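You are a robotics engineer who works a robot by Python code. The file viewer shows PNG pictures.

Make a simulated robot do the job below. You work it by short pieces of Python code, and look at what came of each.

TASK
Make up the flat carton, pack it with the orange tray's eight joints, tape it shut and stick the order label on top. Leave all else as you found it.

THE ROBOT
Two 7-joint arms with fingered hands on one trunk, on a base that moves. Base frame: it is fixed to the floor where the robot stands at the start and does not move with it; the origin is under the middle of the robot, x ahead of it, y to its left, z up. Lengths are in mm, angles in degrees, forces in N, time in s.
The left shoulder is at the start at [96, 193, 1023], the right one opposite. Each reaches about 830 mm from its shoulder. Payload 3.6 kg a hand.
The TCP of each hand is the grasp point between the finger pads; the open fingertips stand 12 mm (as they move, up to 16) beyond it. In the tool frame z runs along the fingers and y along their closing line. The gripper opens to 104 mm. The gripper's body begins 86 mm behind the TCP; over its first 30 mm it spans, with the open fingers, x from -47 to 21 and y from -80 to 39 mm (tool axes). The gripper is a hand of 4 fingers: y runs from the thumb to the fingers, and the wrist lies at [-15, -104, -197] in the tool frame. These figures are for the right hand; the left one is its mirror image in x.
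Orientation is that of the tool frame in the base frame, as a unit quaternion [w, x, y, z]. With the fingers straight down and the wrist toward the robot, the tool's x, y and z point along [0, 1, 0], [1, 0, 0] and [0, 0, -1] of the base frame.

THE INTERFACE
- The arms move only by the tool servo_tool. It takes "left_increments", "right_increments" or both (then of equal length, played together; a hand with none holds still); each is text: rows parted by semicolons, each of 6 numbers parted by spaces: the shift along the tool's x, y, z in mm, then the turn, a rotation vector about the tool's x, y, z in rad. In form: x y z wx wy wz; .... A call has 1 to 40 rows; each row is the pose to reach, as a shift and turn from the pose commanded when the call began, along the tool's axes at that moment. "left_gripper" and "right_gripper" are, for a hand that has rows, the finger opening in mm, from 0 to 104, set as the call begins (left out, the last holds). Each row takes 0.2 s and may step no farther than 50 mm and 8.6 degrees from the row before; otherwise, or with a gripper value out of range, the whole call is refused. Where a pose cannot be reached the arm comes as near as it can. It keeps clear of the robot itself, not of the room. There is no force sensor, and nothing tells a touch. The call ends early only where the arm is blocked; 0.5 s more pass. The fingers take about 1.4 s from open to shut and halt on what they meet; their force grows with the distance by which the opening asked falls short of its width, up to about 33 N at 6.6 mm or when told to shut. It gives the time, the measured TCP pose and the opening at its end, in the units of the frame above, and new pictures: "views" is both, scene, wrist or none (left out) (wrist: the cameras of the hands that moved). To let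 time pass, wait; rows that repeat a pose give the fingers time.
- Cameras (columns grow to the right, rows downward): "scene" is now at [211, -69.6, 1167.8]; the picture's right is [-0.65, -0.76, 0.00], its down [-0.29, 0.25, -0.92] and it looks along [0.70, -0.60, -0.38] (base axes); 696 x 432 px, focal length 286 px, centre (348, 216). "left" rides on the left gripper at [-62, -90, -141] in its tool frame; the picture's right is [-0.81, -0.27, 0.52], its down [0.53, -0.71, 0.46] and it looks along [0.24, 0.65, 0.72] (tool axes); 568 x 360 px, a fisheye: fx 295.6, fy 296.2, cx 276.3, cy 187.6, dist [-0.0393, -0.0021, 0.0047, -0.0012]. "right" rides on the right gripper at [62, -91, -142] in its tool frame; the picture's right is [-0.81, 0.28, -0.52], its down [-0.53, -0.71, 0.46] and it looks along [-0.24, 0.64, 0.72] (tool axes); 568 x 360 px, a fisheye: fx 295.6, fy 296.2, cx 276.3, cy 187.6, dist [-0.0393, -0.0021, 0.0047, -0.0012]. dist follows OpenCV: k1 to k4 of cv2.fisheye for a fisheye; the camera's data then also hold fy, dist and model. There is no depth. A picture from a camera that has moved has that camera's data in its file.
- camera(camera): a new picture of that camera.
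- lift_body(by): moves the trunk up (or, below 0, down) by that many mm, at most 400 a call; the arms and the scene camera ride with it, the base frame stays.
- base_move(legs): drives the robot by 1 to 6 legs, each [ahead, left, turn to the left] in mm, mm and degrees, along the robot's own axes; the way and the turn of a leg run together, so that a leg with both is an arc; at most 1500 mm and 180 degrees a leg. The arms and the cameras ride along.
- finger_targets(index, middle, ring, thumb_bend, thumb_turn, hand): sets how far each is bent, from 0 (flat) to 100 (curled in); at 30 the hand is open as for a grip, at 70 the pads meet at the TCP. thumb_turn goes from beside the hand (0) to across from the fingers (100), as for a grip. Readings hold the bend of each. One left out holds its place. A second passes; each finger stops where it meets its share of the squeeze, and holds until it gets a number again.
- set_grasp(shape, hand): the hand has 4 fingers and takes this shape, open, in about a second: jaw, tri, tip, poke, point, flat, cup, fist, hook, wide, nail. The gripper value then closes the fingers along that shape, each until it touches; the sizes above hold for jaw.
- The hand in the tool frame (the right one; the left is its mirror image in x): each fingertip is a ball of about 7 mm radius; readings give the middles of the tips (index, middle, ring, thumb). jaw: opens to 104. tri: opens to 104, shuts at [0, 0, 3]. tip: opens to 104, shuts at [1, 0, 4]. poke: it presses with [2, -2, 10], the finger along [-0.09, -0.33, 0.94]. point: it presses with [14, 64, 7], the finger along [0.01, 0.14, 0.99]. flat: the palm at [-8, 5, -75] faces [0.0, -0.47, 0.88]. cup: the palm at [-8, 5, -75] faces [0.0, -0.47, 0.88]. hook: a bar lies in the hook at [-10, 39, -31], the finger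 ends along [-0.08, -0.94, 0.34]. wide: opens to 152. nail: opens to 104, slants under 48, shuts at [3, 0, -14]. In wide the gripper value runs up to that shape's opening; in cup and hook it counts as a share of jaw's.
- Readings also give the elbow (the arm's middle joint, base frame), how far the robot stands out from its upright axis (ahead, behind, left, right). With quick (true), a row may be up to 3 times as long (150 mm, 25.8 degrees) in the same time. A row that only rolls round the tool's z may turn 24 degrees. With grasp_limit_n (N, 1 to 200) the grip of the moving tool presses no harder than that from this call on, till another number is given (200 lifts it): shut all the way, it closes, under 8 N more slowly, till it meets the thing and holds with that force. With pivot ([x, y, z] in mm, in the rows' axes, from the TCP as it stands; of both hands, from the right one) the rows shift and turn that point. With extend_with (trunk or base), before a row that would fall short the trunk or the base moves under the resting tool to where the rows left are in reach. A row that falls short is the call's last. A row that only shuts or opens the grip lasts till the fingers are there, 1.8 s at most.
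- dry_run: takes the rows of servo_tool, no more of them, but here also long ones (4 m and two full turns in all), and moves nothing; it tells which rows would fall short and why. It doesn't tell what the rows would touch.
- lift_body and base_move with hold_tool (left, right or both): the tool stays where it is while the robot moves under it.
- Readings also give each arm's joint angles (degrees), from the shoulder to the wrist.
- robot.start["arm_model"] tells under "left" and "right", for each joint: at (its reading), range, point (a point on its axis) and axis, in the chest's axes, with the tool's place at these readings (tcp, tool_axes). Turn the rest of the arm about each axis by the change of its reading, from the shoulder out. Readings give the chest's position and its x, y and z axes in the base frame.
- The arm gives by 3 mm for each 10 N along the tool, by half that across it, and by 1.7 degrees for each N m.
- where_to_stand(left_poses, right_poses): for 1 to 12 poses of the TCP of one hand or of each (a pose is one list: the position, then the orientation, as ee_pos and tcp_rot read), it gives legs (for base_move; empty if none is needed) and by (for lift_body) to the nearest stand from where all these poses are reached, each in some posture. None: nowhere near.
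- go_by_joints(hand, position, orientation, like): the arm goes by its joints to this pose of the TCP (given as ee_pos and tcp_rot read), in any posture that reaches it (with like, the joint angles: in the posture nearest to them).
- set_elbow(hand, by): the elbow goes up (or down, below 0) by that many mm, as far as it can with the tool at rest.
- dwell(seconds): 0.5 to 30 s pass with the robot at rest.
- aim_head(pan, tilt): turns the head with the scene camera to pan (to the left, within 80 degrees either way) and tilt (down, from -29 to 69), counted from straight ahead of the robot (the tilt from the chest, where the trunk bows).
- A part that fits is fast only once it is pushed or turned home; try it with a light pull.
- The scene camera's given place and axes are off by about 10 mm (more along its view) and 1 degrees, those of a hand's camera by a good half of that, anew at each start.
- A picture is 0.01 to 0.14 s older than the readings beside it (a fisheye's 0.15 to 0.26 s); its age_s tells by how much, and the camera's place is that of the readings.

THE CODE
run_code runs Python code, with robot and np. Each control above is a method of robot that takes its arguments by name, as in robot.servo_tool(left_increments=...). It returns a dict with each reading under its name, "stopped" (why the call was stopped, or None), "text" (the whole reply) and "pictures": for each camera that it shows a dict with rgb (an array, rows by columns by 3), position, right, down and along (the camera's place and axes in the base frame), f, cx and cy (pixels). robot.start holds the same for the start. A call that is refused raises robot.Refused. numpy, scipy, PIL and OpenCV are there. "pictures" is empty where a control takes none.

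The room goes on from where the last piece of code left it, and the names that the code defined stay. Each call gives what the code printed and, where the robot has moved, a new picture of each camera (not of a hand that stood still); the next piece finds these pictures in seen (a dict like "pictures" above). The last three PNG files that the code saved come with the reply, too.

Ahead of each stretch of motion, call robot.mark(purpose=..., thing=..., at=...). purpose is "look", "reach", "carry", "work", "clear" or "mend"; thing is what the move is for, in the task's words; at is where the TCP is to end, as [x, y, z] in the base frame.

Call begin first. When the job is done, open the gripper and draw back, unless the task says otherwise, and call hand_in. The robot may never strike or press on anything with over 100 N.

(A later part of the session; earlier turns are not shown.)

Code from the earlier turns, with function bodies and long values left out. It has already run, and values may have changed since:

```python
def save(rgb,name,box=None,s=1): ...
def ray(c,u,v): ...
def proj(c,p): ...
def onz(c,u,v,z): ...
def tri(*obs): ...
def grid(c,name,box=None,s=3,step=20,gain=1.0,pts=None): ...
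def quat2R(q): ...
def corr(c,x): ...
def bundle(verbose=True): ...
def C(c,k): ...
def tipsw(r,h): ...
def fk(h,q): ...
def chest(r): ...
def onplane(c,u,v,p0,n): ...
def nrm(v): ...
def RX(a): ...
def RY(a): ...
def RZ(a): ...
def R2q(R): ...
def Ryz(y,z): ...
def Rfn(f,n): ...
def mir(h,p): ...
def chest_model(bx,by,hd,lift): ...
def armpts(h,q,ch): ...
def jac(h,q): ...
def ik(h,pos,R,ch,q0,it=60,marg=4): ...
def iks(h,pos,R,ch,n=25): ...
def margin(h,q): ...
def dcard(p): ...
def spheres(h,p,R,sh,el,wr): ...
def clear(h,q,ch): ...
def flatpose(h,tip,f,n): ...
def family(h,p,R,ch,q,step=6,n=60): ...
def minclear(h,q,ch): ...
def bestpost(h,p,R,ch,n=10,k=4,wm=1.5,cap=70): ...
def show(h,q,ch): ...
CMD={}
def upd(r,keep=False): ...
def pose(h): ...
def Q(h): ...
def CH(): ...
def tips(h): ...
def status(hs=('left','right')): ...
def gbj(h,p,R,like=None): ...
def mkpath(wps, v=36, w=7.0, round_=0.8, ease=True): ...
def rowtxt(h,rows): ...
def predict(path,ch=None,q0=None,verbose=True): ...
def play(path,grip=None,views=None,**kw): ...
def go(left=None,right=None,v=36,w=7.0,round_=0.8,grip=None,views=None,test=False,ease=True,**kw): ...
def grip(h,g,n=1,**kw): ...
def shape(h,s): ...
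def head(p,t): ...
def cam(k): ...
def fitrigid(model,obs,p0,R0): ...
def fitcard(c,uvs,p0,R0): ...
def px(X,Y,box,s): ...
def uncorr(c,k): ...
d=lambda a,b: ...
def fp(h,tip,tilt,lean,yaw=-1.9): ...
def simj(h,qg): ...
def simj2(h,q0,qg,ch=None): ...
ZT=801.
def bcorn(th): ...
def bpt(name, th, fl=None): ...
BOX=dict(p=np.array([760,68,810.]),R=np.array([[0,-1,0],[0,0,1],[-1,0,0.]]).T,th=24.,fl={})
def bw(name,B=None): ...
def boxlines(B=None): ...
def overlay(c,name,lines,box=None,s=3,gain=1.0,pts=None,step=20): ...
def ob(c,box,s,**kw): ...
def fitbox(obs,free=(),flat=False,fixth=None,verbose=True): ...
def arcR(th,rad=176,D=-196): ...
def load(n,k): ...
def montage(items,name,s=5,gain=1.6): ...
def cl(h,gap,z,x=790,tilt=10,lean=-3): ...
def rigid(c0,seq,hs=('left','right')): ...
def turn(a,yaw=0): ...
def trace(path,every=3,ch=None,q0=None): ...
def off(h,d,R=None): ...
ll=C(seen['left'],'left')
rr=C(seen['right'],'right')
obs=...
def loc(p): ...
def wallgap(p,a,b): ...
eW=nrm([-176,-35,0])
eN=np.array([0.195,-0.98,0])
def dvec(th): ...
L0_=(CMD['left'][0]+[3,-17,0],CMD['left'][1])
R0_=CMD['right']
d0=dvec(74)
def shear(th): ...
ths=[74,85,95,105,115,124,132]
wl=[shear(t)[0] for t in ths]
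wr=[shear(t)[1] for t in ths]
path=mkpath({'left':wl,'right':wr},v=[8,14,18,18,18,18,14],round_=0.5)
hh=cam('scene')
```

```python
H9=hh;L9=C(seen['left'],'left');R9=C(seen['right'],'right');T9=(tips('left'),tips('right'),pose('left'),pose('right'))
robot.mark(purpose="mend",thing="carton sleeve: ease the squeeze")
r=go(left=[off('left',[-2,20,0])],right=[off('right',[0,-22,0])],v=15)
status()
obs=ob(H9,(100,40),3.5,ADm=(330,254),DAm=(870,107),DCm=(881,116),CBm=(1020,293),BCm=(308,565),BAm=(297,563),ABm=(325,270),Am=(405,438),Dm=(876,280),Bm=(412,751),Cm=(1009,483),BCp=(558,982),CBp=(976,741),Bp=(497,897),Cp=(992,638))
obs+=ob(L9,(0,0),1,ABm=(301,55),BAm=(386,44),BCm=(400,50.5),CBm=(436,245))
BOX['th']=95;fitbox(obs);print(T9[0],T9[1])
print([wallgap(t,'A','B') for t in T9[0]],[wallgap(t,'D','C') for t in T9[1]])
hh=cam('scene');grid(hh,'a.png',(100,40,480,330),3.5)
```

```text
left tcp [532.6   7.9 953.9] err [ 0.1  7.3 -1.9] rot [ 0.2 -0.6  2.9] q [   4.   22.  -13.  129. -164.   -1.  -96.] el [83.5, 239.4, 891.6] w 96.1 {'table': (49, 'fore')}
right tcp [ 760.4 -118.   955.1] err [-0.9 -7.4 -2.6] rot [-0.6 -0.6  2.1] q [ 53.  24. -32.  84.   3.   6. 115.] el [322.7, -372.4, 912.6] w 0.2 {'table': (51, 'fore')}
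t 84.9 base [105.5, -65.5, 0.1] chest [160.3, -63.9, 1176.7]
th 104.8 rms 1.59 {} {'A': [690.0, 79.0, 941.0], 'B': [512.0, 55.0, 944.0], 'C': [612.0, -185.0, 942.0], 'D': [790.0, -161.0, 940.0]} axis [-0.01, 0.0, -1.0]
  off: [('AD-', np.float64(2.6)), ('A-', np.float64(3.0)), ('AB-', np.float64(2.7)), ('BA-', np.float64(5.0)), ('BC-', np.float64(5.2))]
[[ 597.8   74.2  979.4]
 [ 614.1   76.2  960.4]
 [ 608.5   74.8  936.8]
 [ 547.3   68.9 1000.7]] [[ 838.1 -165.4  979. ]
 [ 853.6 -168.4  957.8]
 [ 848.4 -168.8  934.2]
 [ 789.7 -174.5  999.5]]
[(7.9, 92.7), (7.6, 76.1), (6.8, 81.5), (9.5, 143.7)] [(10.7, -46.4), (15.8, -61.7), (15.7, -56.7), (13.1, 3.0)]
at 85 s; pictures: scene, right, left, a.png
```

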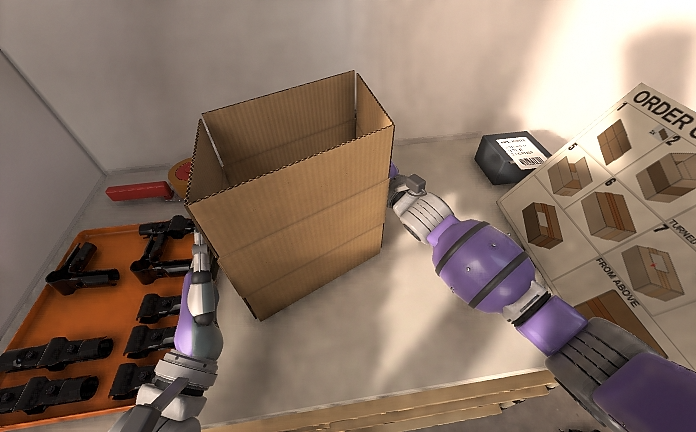

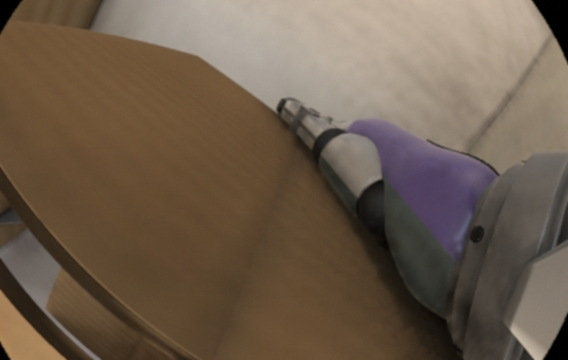

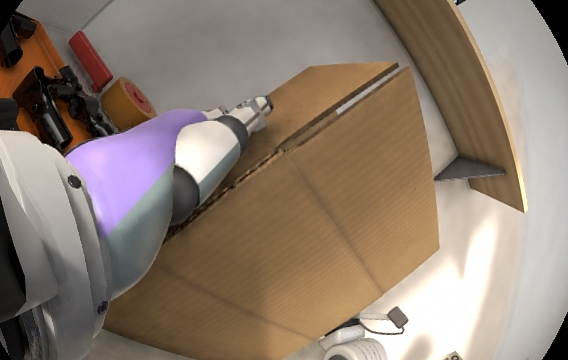

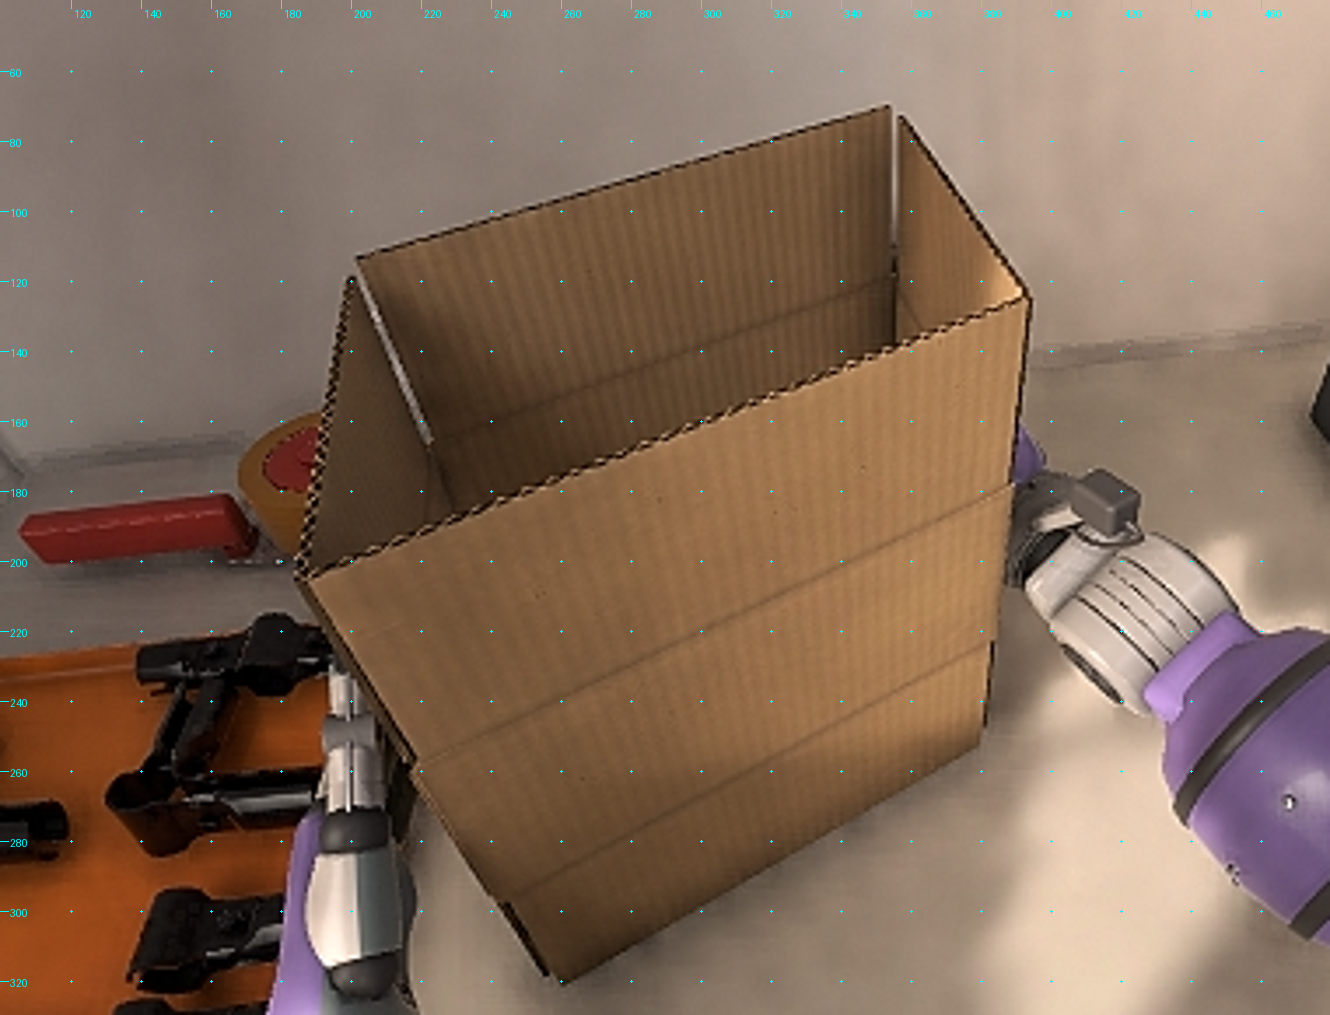

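```python
r=go(left=[off('left',[0,42,0])],right=[off('right',[0,-42,0])],v=15)
status()
hh=cam('scene');grid(hh,'a.png',(100,40,480,330),3.5)
```

```text
left tcp [532.4  41.  955.2] err [-0.1 -1.6 -0.6] rot [ 0.1 -0.4 -0.2] q [   4.   33.  -11.  127. -153.   -6.  -97.] el [96.3, 293.6, 915.1] w 96.1 {'table': (48, 'fore')}
right tcp [ 758.5 -152.6  957.2] err [-2.8  0.  -0.5] rot [-0.1 -0.3  0.2] q [ 52.  27. -30.  85.   5.   6. 116.] el [314.3, -385.6, 914.9] w 0.2 {'card': (61, 'fore'), 'table': (51, 'fore')}
t 86.5 base [105.5, -65.5, 0.1] chest [160.4, -64.2, 1176.4]
at 86 s; pictures: scene, right, left, a.png
```

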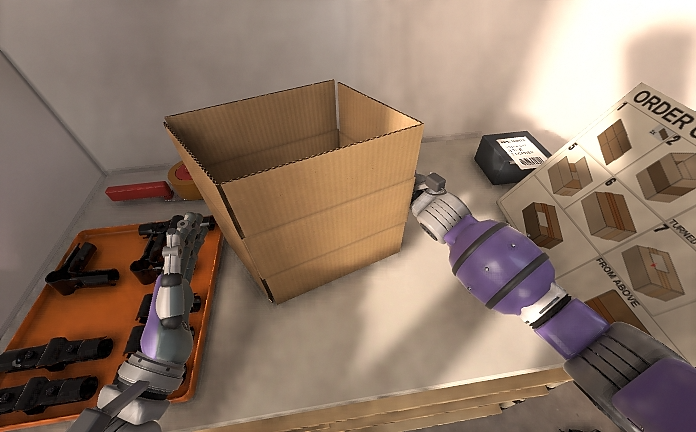

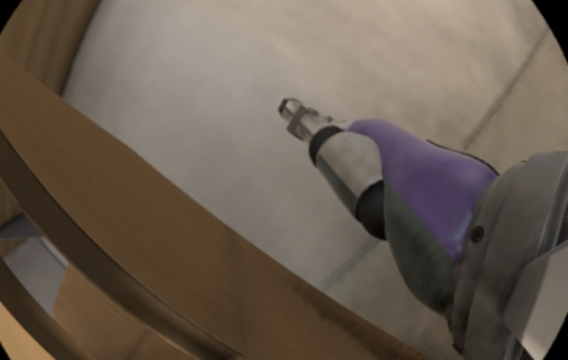

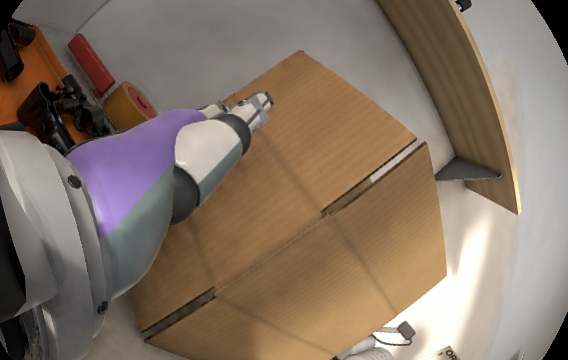

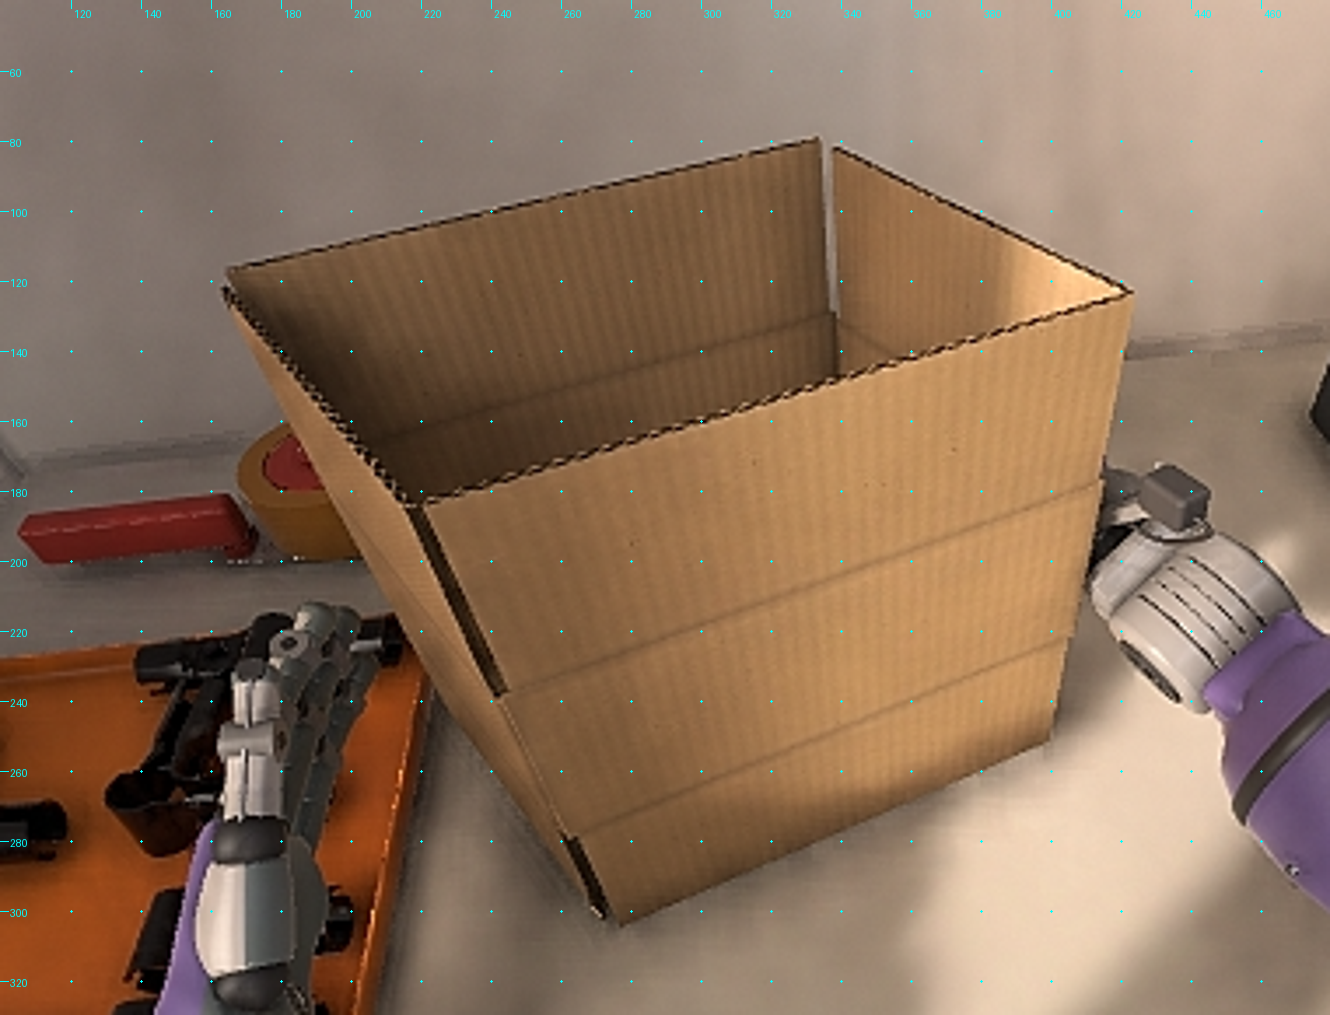

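```python
obs=ob(hh,(100,40),3.5,ADm=(227,269),DAm=(819,138),DCm=(833,148),CBm=(1131,291),BCm=(427,505),BAm=(412,503),ABm=(223,288),Dm=(834,313),Bm=(502,695),Cm=(1103,479),BCp=(622,925),CBp=(1050,739),Bp=(568,838),Cp=(1074,635))
ll=C(seen['left'],'left')
obs+=ob(ll,(0,0),1,ABm=(299,51.5),BAm=(416,139),BCm=(427,143),CBm=(447,274),Bm=(324,214),Bp=(215,291))
BOX['th']=80;fitbox(obs)
```

```text
th 74.5 rms 1.48 {} {'A': [692.0, 117.0, 939.0], 'B': [537.0, 25.0, 940.0], 'C': [606.0, -226.0, 941.0], 'D': [760.0, -134.0, 939.0]} axis [-0.01, -0.0, -1.0]
  off: [('AD-', np.float64(3.2)), ('BA-', np.float64(3.3)), ('BC-', np.float64(5.2)), ('B+', np.float64(3.2))]
at 86 s; pictures: none, as the robot has not moved
```

```python
def diagD(th): return np.sqrt(260**2+180**2+2*260*180*np.cos(np.radians(th)))
def corner_pose(h,P,yaw,gap=0,z=958,reach=35,tilt=100):
    s=1 if h=='right' else -1
    Rm=RZ(-yaw)@RY(-tilt);f=Rm@[0,0,-1];n=Rm@[0,s,0];fh=nrm([f[0],f[1],0])
    tip=np.array([P[0],P[1],z])+reach*fh-n*(11+gap)
    return flatpose(h,tip,f,n)
def diag(th,al,c,yl,yr,gap=0):
    d=diagD(th)/2*np.array([np.sin(np.radians(al)),np.cos(np.radians(al))]);c=np.array(c,float)
    return corner_pose('left',c+d,yl,gap),corner_pose('right',c-d,yr,gap)
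S=[diag(74.5,14,(649,-54),15,0,22),diag(74.5,14,(649,-54),22,4,0),diag(90,20,(652,-60),30,9),diag(106,26,(655,-65),38,14)]
wl=[off('left',[60,30,0],RZ(-8))]+[s[0] for s in S];wr=[off('right',[-90,-35,0])]+[s[1] for s in S]
path=go(left=wl,right=wr,v=[30,30,12,12,12],round_=0.5,test=True)
S2=[diag(120,31,(657,-68),44,18),diag(132,34,(660,-70),48,20)]
for h,i in(('left',0),('right',1)):
    q=predict(path,verbose=False)[h]
    for s in S2+[diag(85,34,(660,-70),44,20)]:
        q,e=ik(h,*s[i],CH(),q);print(round(e,1),end='');show(h,q,CH())
```

```text
pred left 16 rows err 0.3 marg 1 q [  75.   53.  -74.   82. -163.  -45.  -49.] {'lwall': (45, 'fore', 9), 'table': (48, 'fore', 7)}
pred right 16 rows err 0.4 marg 16 q [  4.   2. -13. 127. -14.  -4.  95.] {'card': (30, 'fore', 3), 'table': (48, 'fore', 8)}
dry: every row is in reach
left fingertips at the last pose, as now bent (base frame): [[737.0, 52.0, 976.0], [749.0, 45.0, 956.0], [744.0, 48.0, 934.0], [699.0, 85.0, 998.0]]
right fingertips at the last pose, as now bent (base frame): [[612.0, -199.0, 977.0], [626.0, -207.0, 957.0], [621.0, -205.0, 934.0], [562.0, -191.0, 999.0]]
0.4    left [  84.   49.  -85.   77. -160.  -51.  -48.] el [ 365.  346. 1041.] marg 4 {'lwall': (80, 'fore'), 'table': (48, 'fore')}
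0.0    left [  87.   46.  -90.   74. -160.  -54.  -47.] el [ 381.  334. 1045.] marg 4 {'lwall': (91, 'fore'), 'table': (48, 'fore')}
0.1    left [  88.   45.  -90.   62. -160.  -61.  -44.] el [ 387.  329. 1047.] marg 4 {'lwall': (96, 'fore'), 'table': (48, 'fore')}
0.0    right [  3.  -8. -15. 125. -19.  -3.  91.] el [  74. -205.  876.] marg 15 {'table': (49, 'fore')}
0.0    right [  4. -14. -16. 122. -22.  -2.  88.] el [  81. -172.  881.] marg 9 {'table': (48, 'fore')}
0.3    right [ -3.  -5. -11. 130. -17.  -1.  93.] el [  42. -224.  887.] marg 14 {'table': (57, 'fore')}
at 86 s; pictures: scene
```

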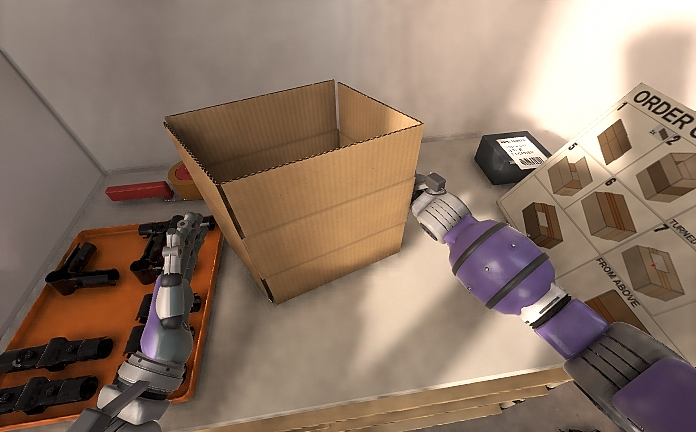

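```python
def diag(th,al,c,yl,yr,gap=0):
    d=diagD(th)/2*np.array([np.sin(np.radians(al)),np.cos(np.radians(al))]);c=np.array(c,float)
    return corner_pose('left',c+d,yl,gap,z=950,tilt=88),corner_pose('right',c-d,yr,gap,z=950,tilt=88)
S=[diag(74.5,14,(649,-54),15,0,20),diag(74.5,14,(649,-54),22,2,0),diag(90,19,(656,-62),30,6),diag(106,24,(664,-70),37,10)]
wl=[off('left',[60,30,0],RZ(-8))]+[s[0] for s in S];wr=[off('right',[-60,-33,0])]+[s[1] for s in S]
path=mkpath({'left':wl,'right':wr},v=[30,30,10,12,12],round_=0.5);predict(path)
robot.mark(purpose="work",thing="carton sleeve: bend the corners past square",at=[float(x) for x in wr[-1][0]])
r=play(path);status()
hh=cam('scene');grid(hh,'a.png',(100,40,480,330),3.5)
```

```text
pred left 16 rows err 0.3 marg 1 q [  87.   58.  -86.   90. -163.  -33.  -39.] {'lwall': (22, 'fore', 9), 'table': (50, 'fore', 0)}
pred right 16 rows err 0.3 marg 9 q [ 10.  15. -16. 135. -11. -26. 109.] {'card': (27, 'fore', 3), 'table': (52, 'fore', 0)}
STOPPED stopped in row 8 (left hand): the arm was blocked; the commanded pose is now the measured one
time_s: 88.5
left tcp [615.7  83.  957.6] err [0. 0. 0.] rot [0. 0. 0.] q [  35.   60.  -34.  111. -137.  -14.  -83.] el [218.7, 390.3, 997.8] w 96.1 {'lwall': (40, 'fore')}
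right tcp [ 625.4 -189.2  959.4] err [0. 0. 0.] rot [0. 0. 0.] q [ 22.  37. -15. 119.   9.  -7. 113.] el [184.2, -441.4, 908.5] w 0.2 {'card': (42, 'fore'), 'table': (69, 'fore')}
t 88.5 base [105.7, -65.5, 0.1] chest [160.9, -63.7, 1176.4]
at 88 s; pictures: scene, right, left, a.png
```

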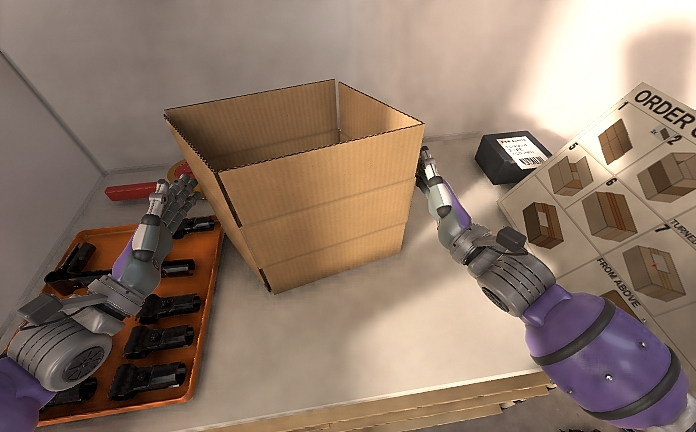

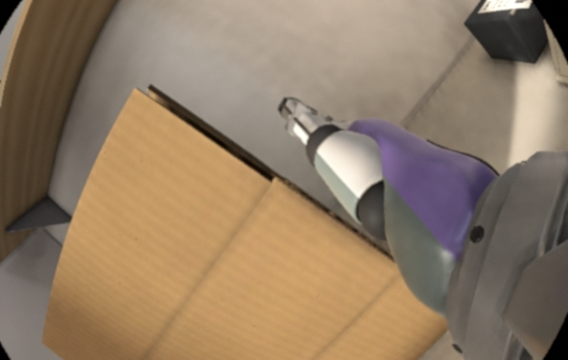

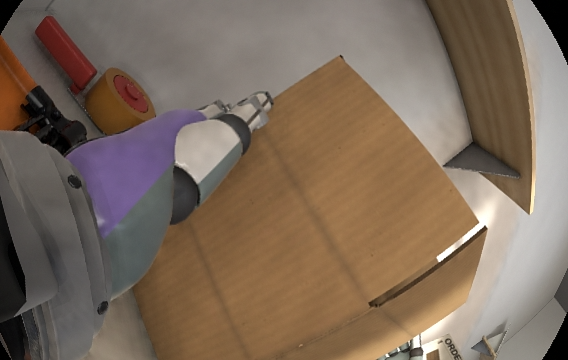

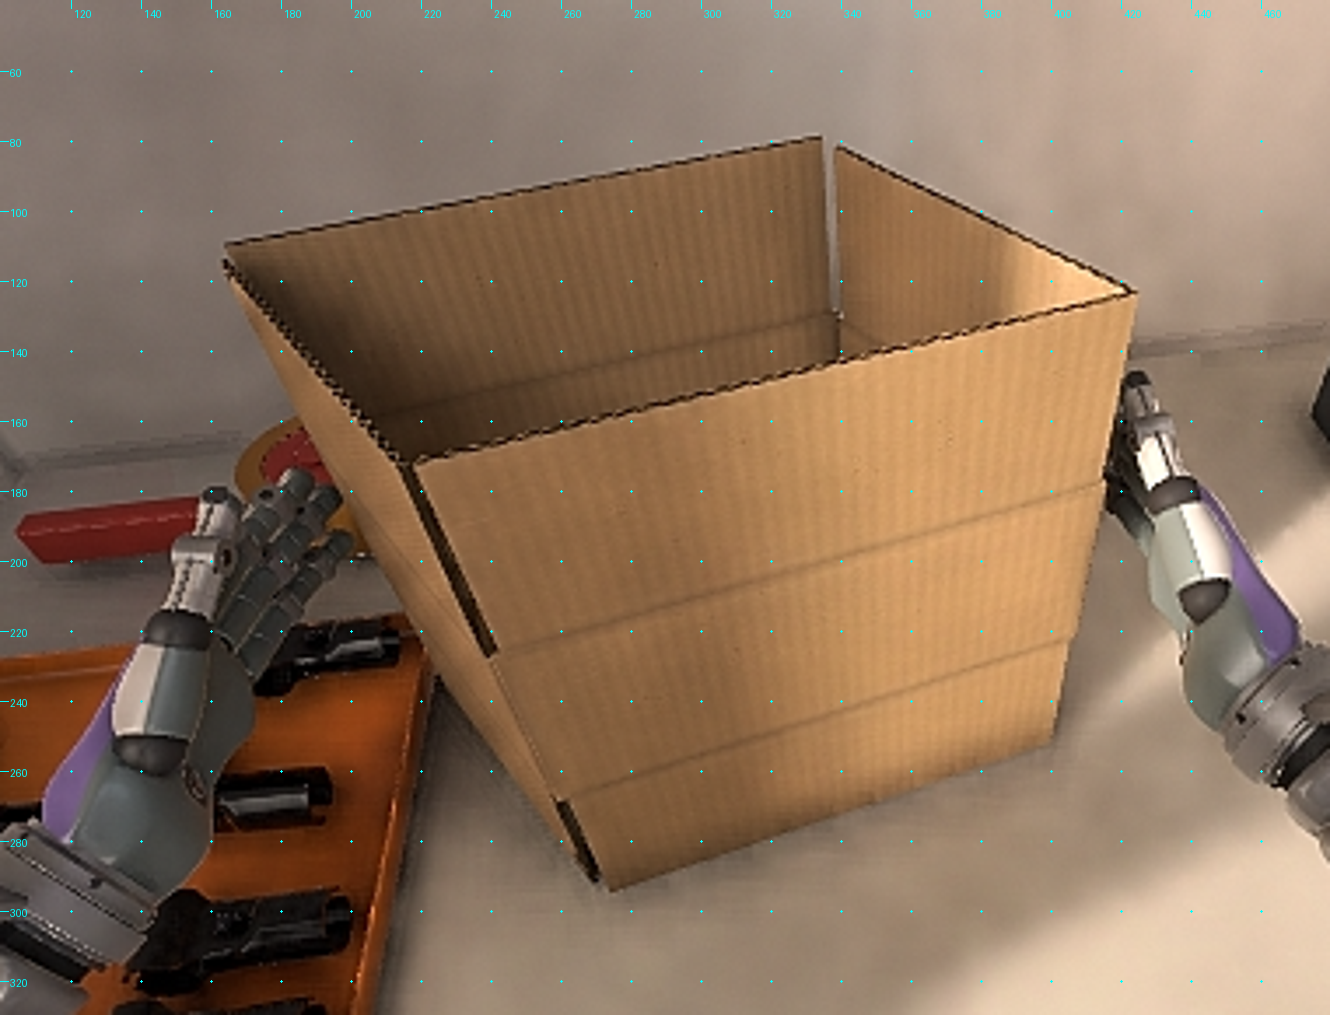

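```python
def dbox(c,lo,hi): return np.linalg.norm(np.maximum(np.maximum(np.array(lo)-c,c-np.array(hi)),0))
def clear(h,q,ch):
    p,R,sh,el,wr=armpts(h,q,ch);best={}
    for c,rad,n in spheres(h,p,R,sh,el,wr):
        ds={'card':dcard(c)-rad,'lwall':494-0.028*c[0]-c[1]-rad,'bwall':972+0.028*c[1]-c[0]-rad,'sill':dbox(c,[-900,440,950],[280,600,1015])-rad,
            'table':np.hypot(max(372-c[0],0),max(c[2]-ZT,0))-rad,'shelf':np.hypot(max(760-c[0],0),max(1380-c[2],0))-rad,'tray':dbox(c,[410,140,ZT],[785,445,TRAYH[0]])-rad}
        for k,v in ds.items():
            if k not in best or v<best[k][0]: best[k]=(round(v),n)
    return best
TRAYH=[845]
obs=ob(hh,(100,40),3.5,ADm=(225,244),DAm=(822,136),DCm=(836,146),CBm=(1134,291),BCm=(416,463),BAm=(401,463),ABm=(225,261),Dm=(838,313),Bm=(494,655),Cm=(1105,480),BCp=(611,890),CBp=(1053,741),Bp=(562,801),Cp=(1077,634))
ll=C(seen['left'],'left');rr=C(seen['right'],'right')
obs+=ob(ll,(0,0),1,ABm=(340,56),BAm=(479,222),BCm=(487,228),Bm=(371,305))+ob(rr,(0,0),1,CBm=(136.5,89),Cm=(274,178))
fitbox(obs);status()
q={h:Q(h) for h in CMD}
for lf in(175,200,225,250):
    ch=chest_model(108,-65,0,lf)
    for h in q:
        q[h],e=ik(h,*CMD[h],ch,q[h]);show(h,q[h],ch)
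QQ=q
```

```text
th 69.9 rms 1.49 {} {'A': [714.0, 120.0, 938.0], 'B': [559.0, 29.0, 939.0], 'C': [605.0, -227.0, 941.0], 'D': [761.0, -136.0, 940.0]} axis [-0.01, -0.01, -1.0]
  off: [('AD-', np.float64(3.6)), ('BA-', np.float64(4.8)), ('B-', np.float64(4.8))]
left tcp [615.7  83.  957.6] err [0. 0. 0.] rot [0. 0. 0.] q [  35.   60.  -34.  111. -137.  -14.  -83.] el [218.7, 390.3, 997.8] w 96.1 {'lwall': (40, 'fore'), 'sill': (-8, 'fore'), 'tray': (28, 'fore')}
right tcp [ 625.4 -189.2  959.4] err [0. 0. 0.] rot [0. 0. 0.] q [ 22.  37. -15. 119.   9.  -7. 113.] el [184.2, -441.4, 908.5] w 0.2 {'card': (42, 'fore'), 'table': (69, 'fore')}
t 88.5 base [105.7, -65.5, 0.1] chest [160.9, -63.7, 1176.4]
    left [  35.   57.  -43.  102. -140.  -19.  -81.] el [ 225.  379. 1024.] marg 24 {'lwall': (51, 'fore'), 'sill': (4, 'fore'), 'table': (71, 'fore'), 'tray': (27, 'fore')}
    right [ 19.  35. -18. 110.   8.  -1. 112.] el [ 176. -428.  941.] marg 34 {'card': (60, 'fore'), 'table': (75, 'fore')}
    left [  36.   54.  -47.   96. -142.  -23.  -80.] el [ 228.  370. 1041.] marg 22 {'lwall': (60, 'fore'), 'sill': (17, 'fore'), 'table': (71, 'fore'), 'tray': (27, 'fore')}
    right [ 18.  34. -20. 104.   8.   4. 112.] el [ 174. -420.  962.] marg 40 {'card': (73, 'fore'), 'table': (75, 'fore')}
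    left [  36.   52.  -51.   89. -144.  -27.  -78.] el [ 231.  360. 1058.] marg 20 {'lwall': (70, 'fore'), 'sill': (33, 'fore'), 'table': (71, 'fore'), 'tray': (27, 'fore')}
    right [ 17.  32. -22.  98.   7.   8. 111.] el [ 174. -412.  983.] marg 46 {'card': (87, 'fore'), 'table': (75, 'fore')}
    left [  36.   48.  -54.   82. -146.  -31.  -77.] el [ 235.  347. 1074.] marg 18 {'lwall': (82, 'fore'), 'sill': (52, 'fore'), 'table': (71, 'fore'), 'tray': (27, 'fore')}
    right [ 17.  30. -23.  91.   6.  13. 110.] el [ 176. -403. 1004.] marg 53 {'table': (75, 'fore')}
at 88 s; pictures: none, as the robot has not moved
```

```python
robot.mark(purpose="mend",thing="left elbow clear of the window sill")
r=upd(robot.lift_body(by=100,hold_tool='both'));status()
S=[diag(70,17.4,(660,-54),17,0,16),diag(70,17.4,(660,-54),22,3,0),diag(90,21,(664,-64),30,7),diag(106,25,(668,-72),37,11)]
wl=[s[0] for s in S];wr=[s[1] for s in S]
path=mkpath({'left':wl,'right':wr},v=[25,10,12,12],round_=0.5);predict(path)
```

```text
left tcp [613.9  82.7 957.3] err [0. 0. 0.] rot [0. 0. 0.] q [  35.   49.  -53.   84. -146.  -30.  -77.] el [231.7, 352.0, 1066.8] w 96.1 {'sill': (47, 'fore'), 'tray': (26, 'fore')}
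right tcp [ 623.7 -187.9  958.6] err [0. 0. 0.] rot [0. 0. 0.] q [ 17.  30. -23.  93.   5.  12. 112.] el [171.1, -405.7, 1001.8] w 0.2 {}
t 90.6 base [105.5, -65.5, 0.1] chest [123.4, -63.0, 1278.8]
pred left 11 rows err 0.2 marg 1 q [  69.   40.  -88.   58. -163.  -49.  -43.] {'sill': (48, 'fore', 0), 'tray': (29, 'fore', 0)}
pred right 11 rows err 0.5 marg 31 q [  0.   8. -13. 110.  -6.  -5. 100.] {}
at 91 s; pictures: scene
```

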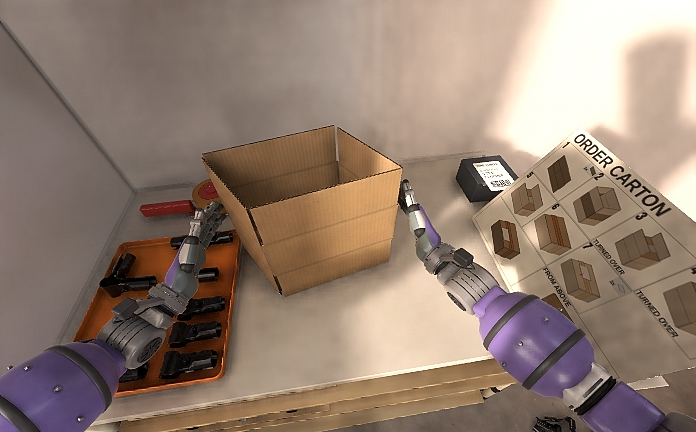

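```python
robot.mark(purpose="work",thing="carton sleeve: bend the corners past square",at=[float(x) for x in wr[-1][0]])
r=play(path);status();print(tips('left'),tips('right'))
hh=cam('scene');grid(hh,'a.png',(150,80,480,330),4)
```

```text
left tcp [653.9  36.2 965.3] err [1.2 0.5 1.4] rot [-0.  -0.1  0.2] q [  74.   39. -102.   56. -150.  -52.  -50.] el [360.4, 304.3, 1139.0] w 96.1 {'tray': (55, 'fore')}
right tcp [ 574.1 -131.   965.8] err [ 0.7 -0.2  1.9] rot [ 0.5 -0.2 -0.4] q [  0.   6. -13. 109.  -5.  -4.  99.] el [86.0, -285.7, 968.5] w 96.0 {}
t 93.3 base [105.5, -65.5, 0.1] chest [120.0, -63.7, 1284.2]
[[ 752.4   45.7  973.7]
 [ 761.2   40.4  951.6]
 [ 751.9   45.7  931.2]
 [ 717.7   73.  1005. ]] [[ 632.9 -210.9  975.3]
 [ 642.9 -214.2  951.2]
 [ 632.5 -210.6  930. ]
 [ 589.6 -204.  1005.1]]
at 93 s; pictures: scene, right, left, a.png
```

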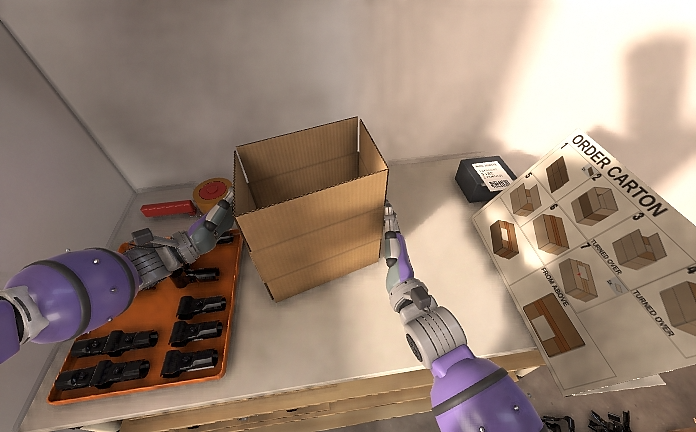

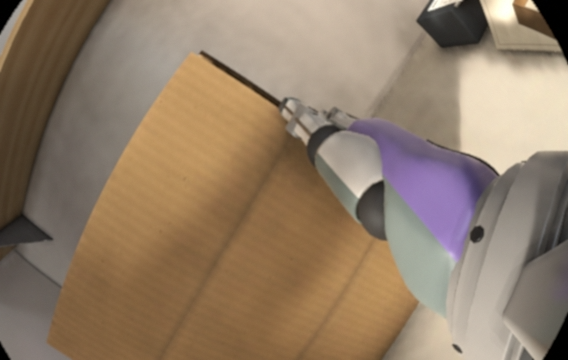

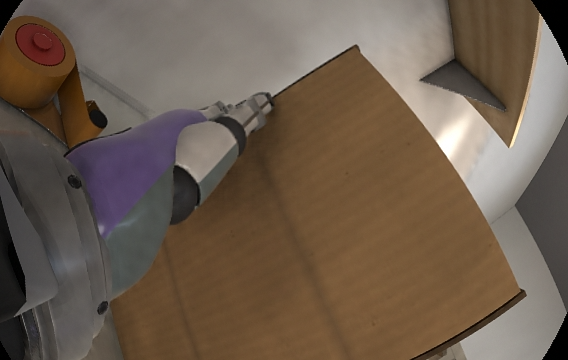

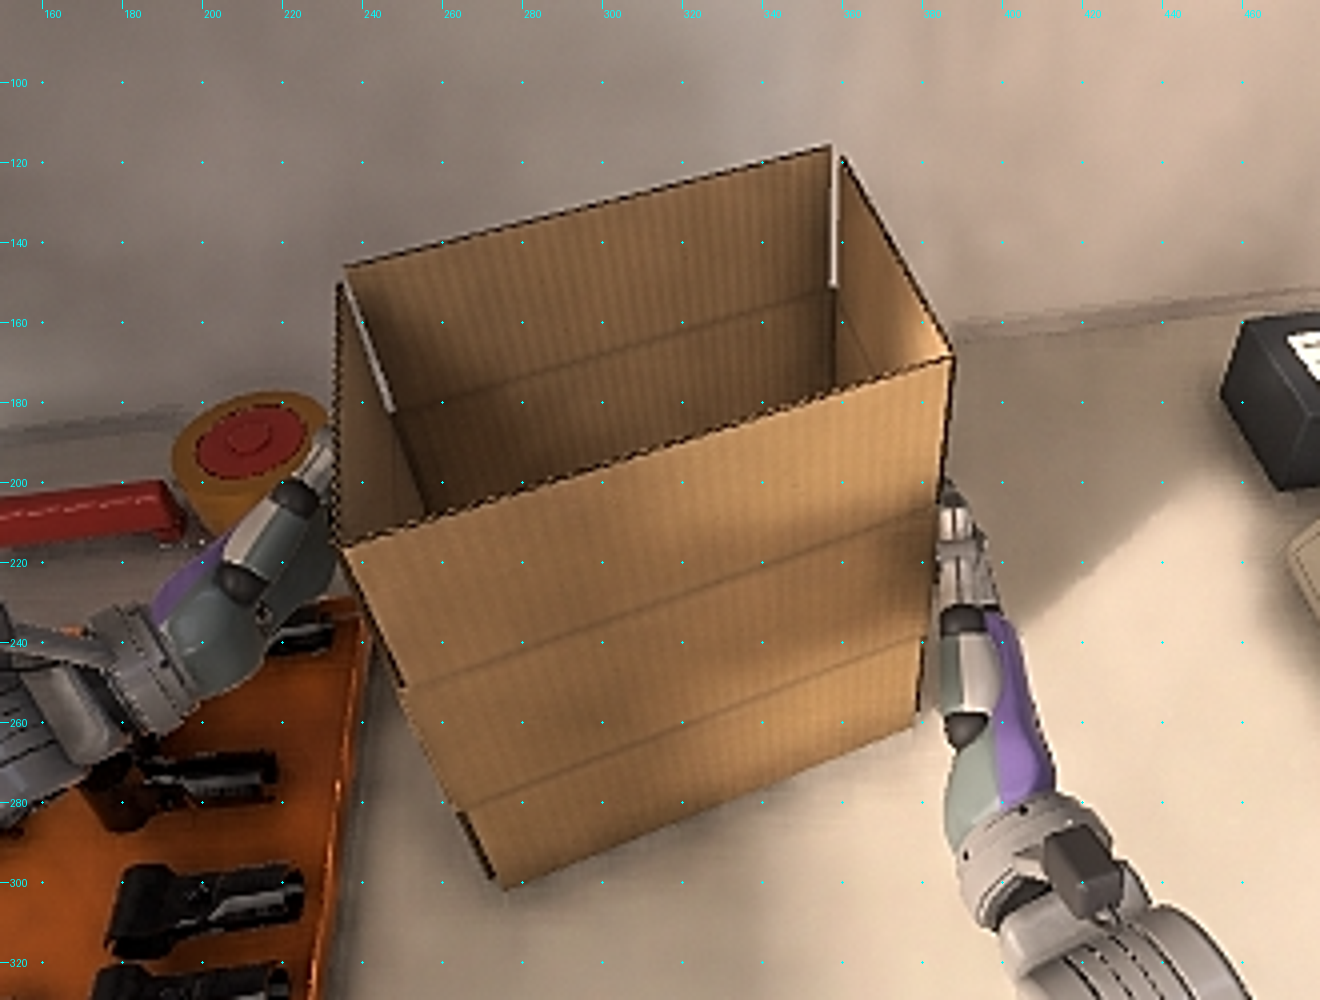

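```python
def give(h): return np.linalg.norm(pose(h)[0]-CMD[h][0])
for th,al,yl,yr in((116,27,41,13),(127,29,45,15),(138,30,49,16)):
    s=diag(th,al,(670,-76),yl,yr)
    r=go(left=[s[0]],right=[s[1]],v=10);print(th,round(give('left'),1),round(give('right'),1))
    if r['stopped'] or give('left')+give('right')>10: break
status()
hh=cam('scene');grid(hh,'a.png',(150,80,480,330),4)
```

```text
116 2.0 1.7
127 2.1 2.5
138 2.6 3.1
left tcp [640.7   1.3 964.6] err [1.6 2.  0.7] rot [-0.  -0.3  0.4] q [  80.   29. -116.   44. -146.  -65.  -46.] el [393.5, 253.0, 1144.2] w 96.1 {'tray': (54, 'fore')}
right tcp [596.3 -86.1 965.7] err [ 1.2 -2.2  1.8] rot [ 0.1 -0.1 -0.3] q [  5.   0. -20. 104. -66. -12. 154.] el [107.6, -246.9, 964.2] w 95.8 {}
t 98.7 base [105.5, -65.5, 0.1] chest [121.3, -64.2, 1282.9]
at 99 s; pictures: scene, right, left, a.png
```

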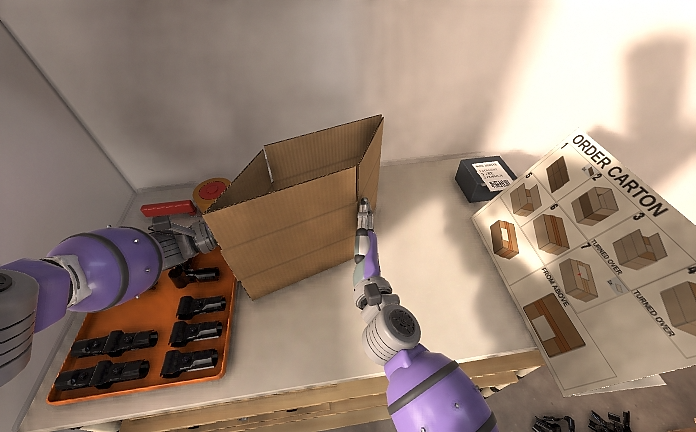

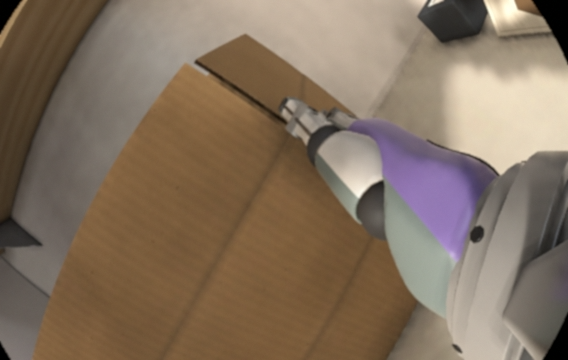

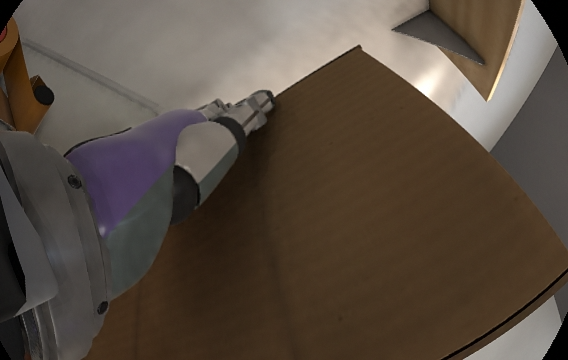

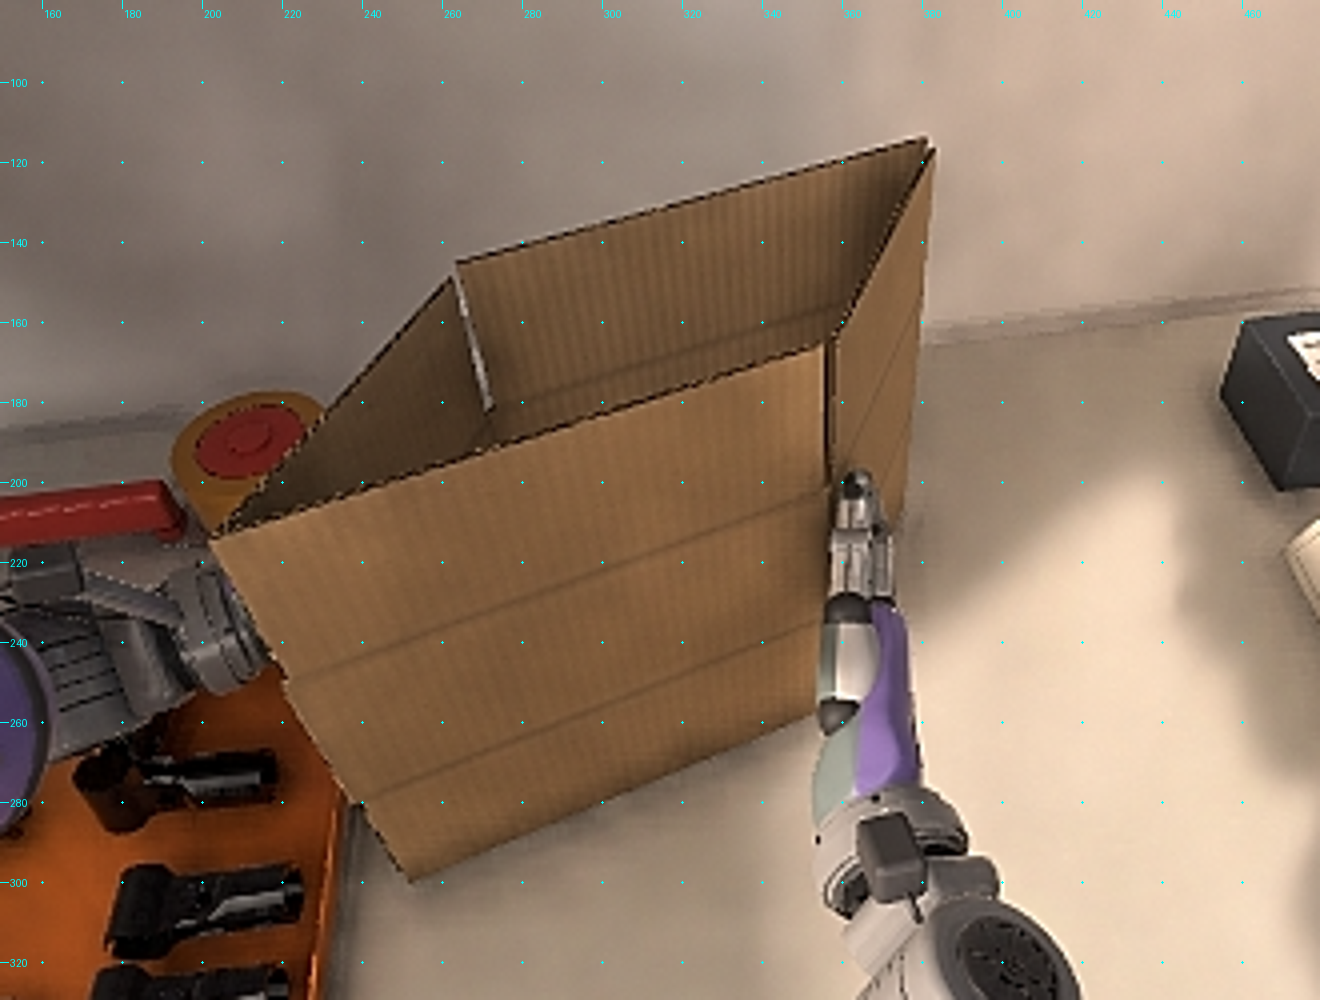

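```python
obs=ob(hh,(150,80),4,ADm=(457,262),DAm=(926,139),DCm=(933,149),CDm=(836,337),CBm=(826,343),BCm=(212,539),ABm=(450,278),Am=(490,410),Bm=(285,681),Cm=(830,487),BCp=(411,881),Bp=(363,803))
BOX['th']=135;fitbox(obs)
r=upd(robot.dwell(seconds=1.5),keep=True)
S=[diag(115,32,(660,-72),44,15),diag(95,35,(652,-66),42,14),diag(76,37,(648,-62),40,12)]
r=go(left=[s[0] for s in S],right=[s[1] for s in S],v=14);status()
hh=cam('scene');grid(hh,'a.png',(150,80,480,330),4)
```

```text
th 134.4 rms 0.71 {} {'A': [715.0, 12.0, 943.0], 'B': [557.0, 99.0, 944.0], 'C': [627.0, -151.0, 942.0], 'D': [785.0, -238.0, 941.0]} axis [-0.0, 0.01, -1.0]
  off: []
left tcp [681.2  65.5 965. ] err [ 1.4 -0.5  1.1] rot [ 0.  -0.3 -0.1] q [  77.   28. -114.   29. -144.  -70.  -41.] el [391.2, 251.9, 1131.2] w 96.1 {'tray': (53, 'fore')}
right tcp [ 506.4 -137.1  964.5] err [-0.3 -0.6  0.6] rot [ 0.3 -0.1 -0.2] q [-13.   7. -12. 118. -62.  -2. 154.] el [19.9, -288.8, 992.4] w 0.0 {}
t 102.7 base [105.5, -65.5, 0.1] chest [121.4, -64.2, 1282.9]
at 103 s; pictures: scene, right, left, a.png
```

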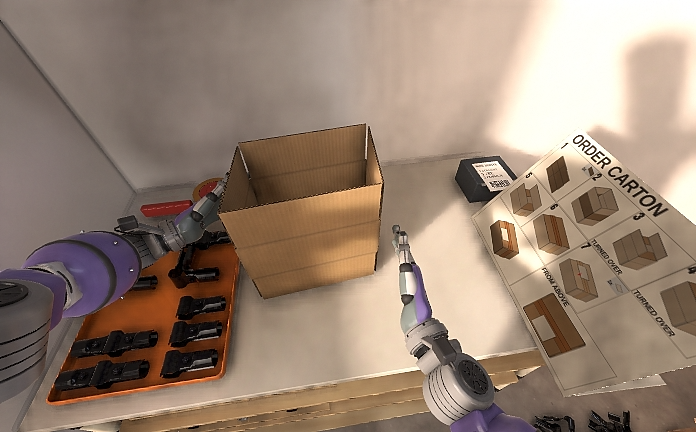

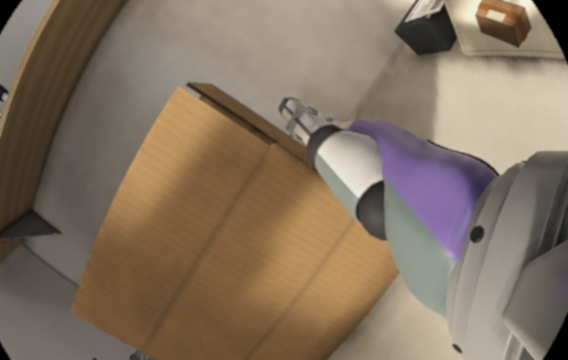

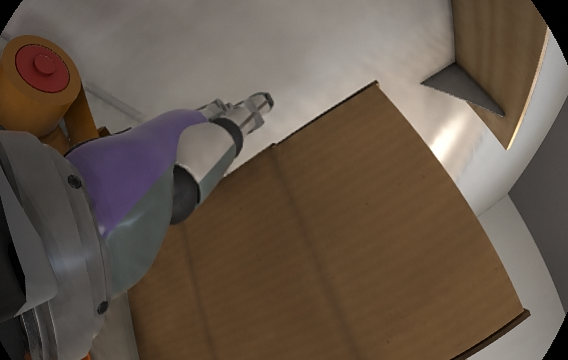

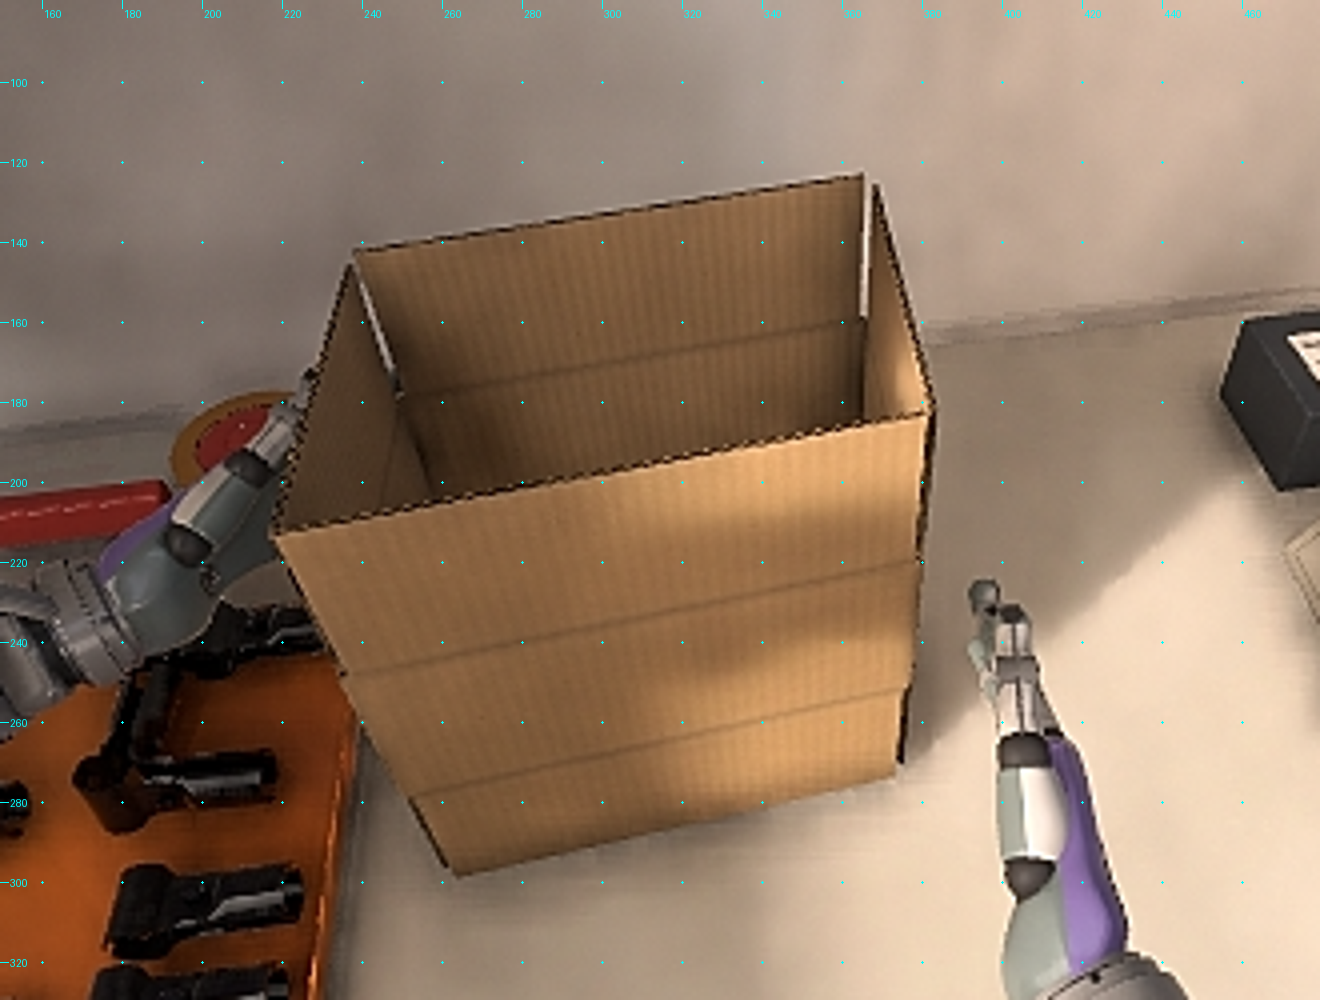

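```python
obs=ob(hh,(150,80),4,ADm=(356,251),DAm=(862,174),DCm=(876,185),CDm=(933,405),CBm=(926,413),BCm=(276,535),ABm=(351,265),Am=(398,396),Dm=(864,319),Bm=(341,678),Cm=(919,561),BCp=(457,876),Bp=(411,799),CBp=(895,775),Cp=(907,688))
BOX['th']=95;fitbox(obs)
```

```text
th 98.9 rms 0.77 {} {'A': [736.0, 61.0, 942.0], 'B': [557.0, 76.0, 942.0], 'C': [574.0, -183.0, 941.0], 'D': [754.0, -199.0, 941.0]} axis [-0.0, 0.0, -1.0]
  off: []
at 103 s; pictures: none, as the robot has not moved
```

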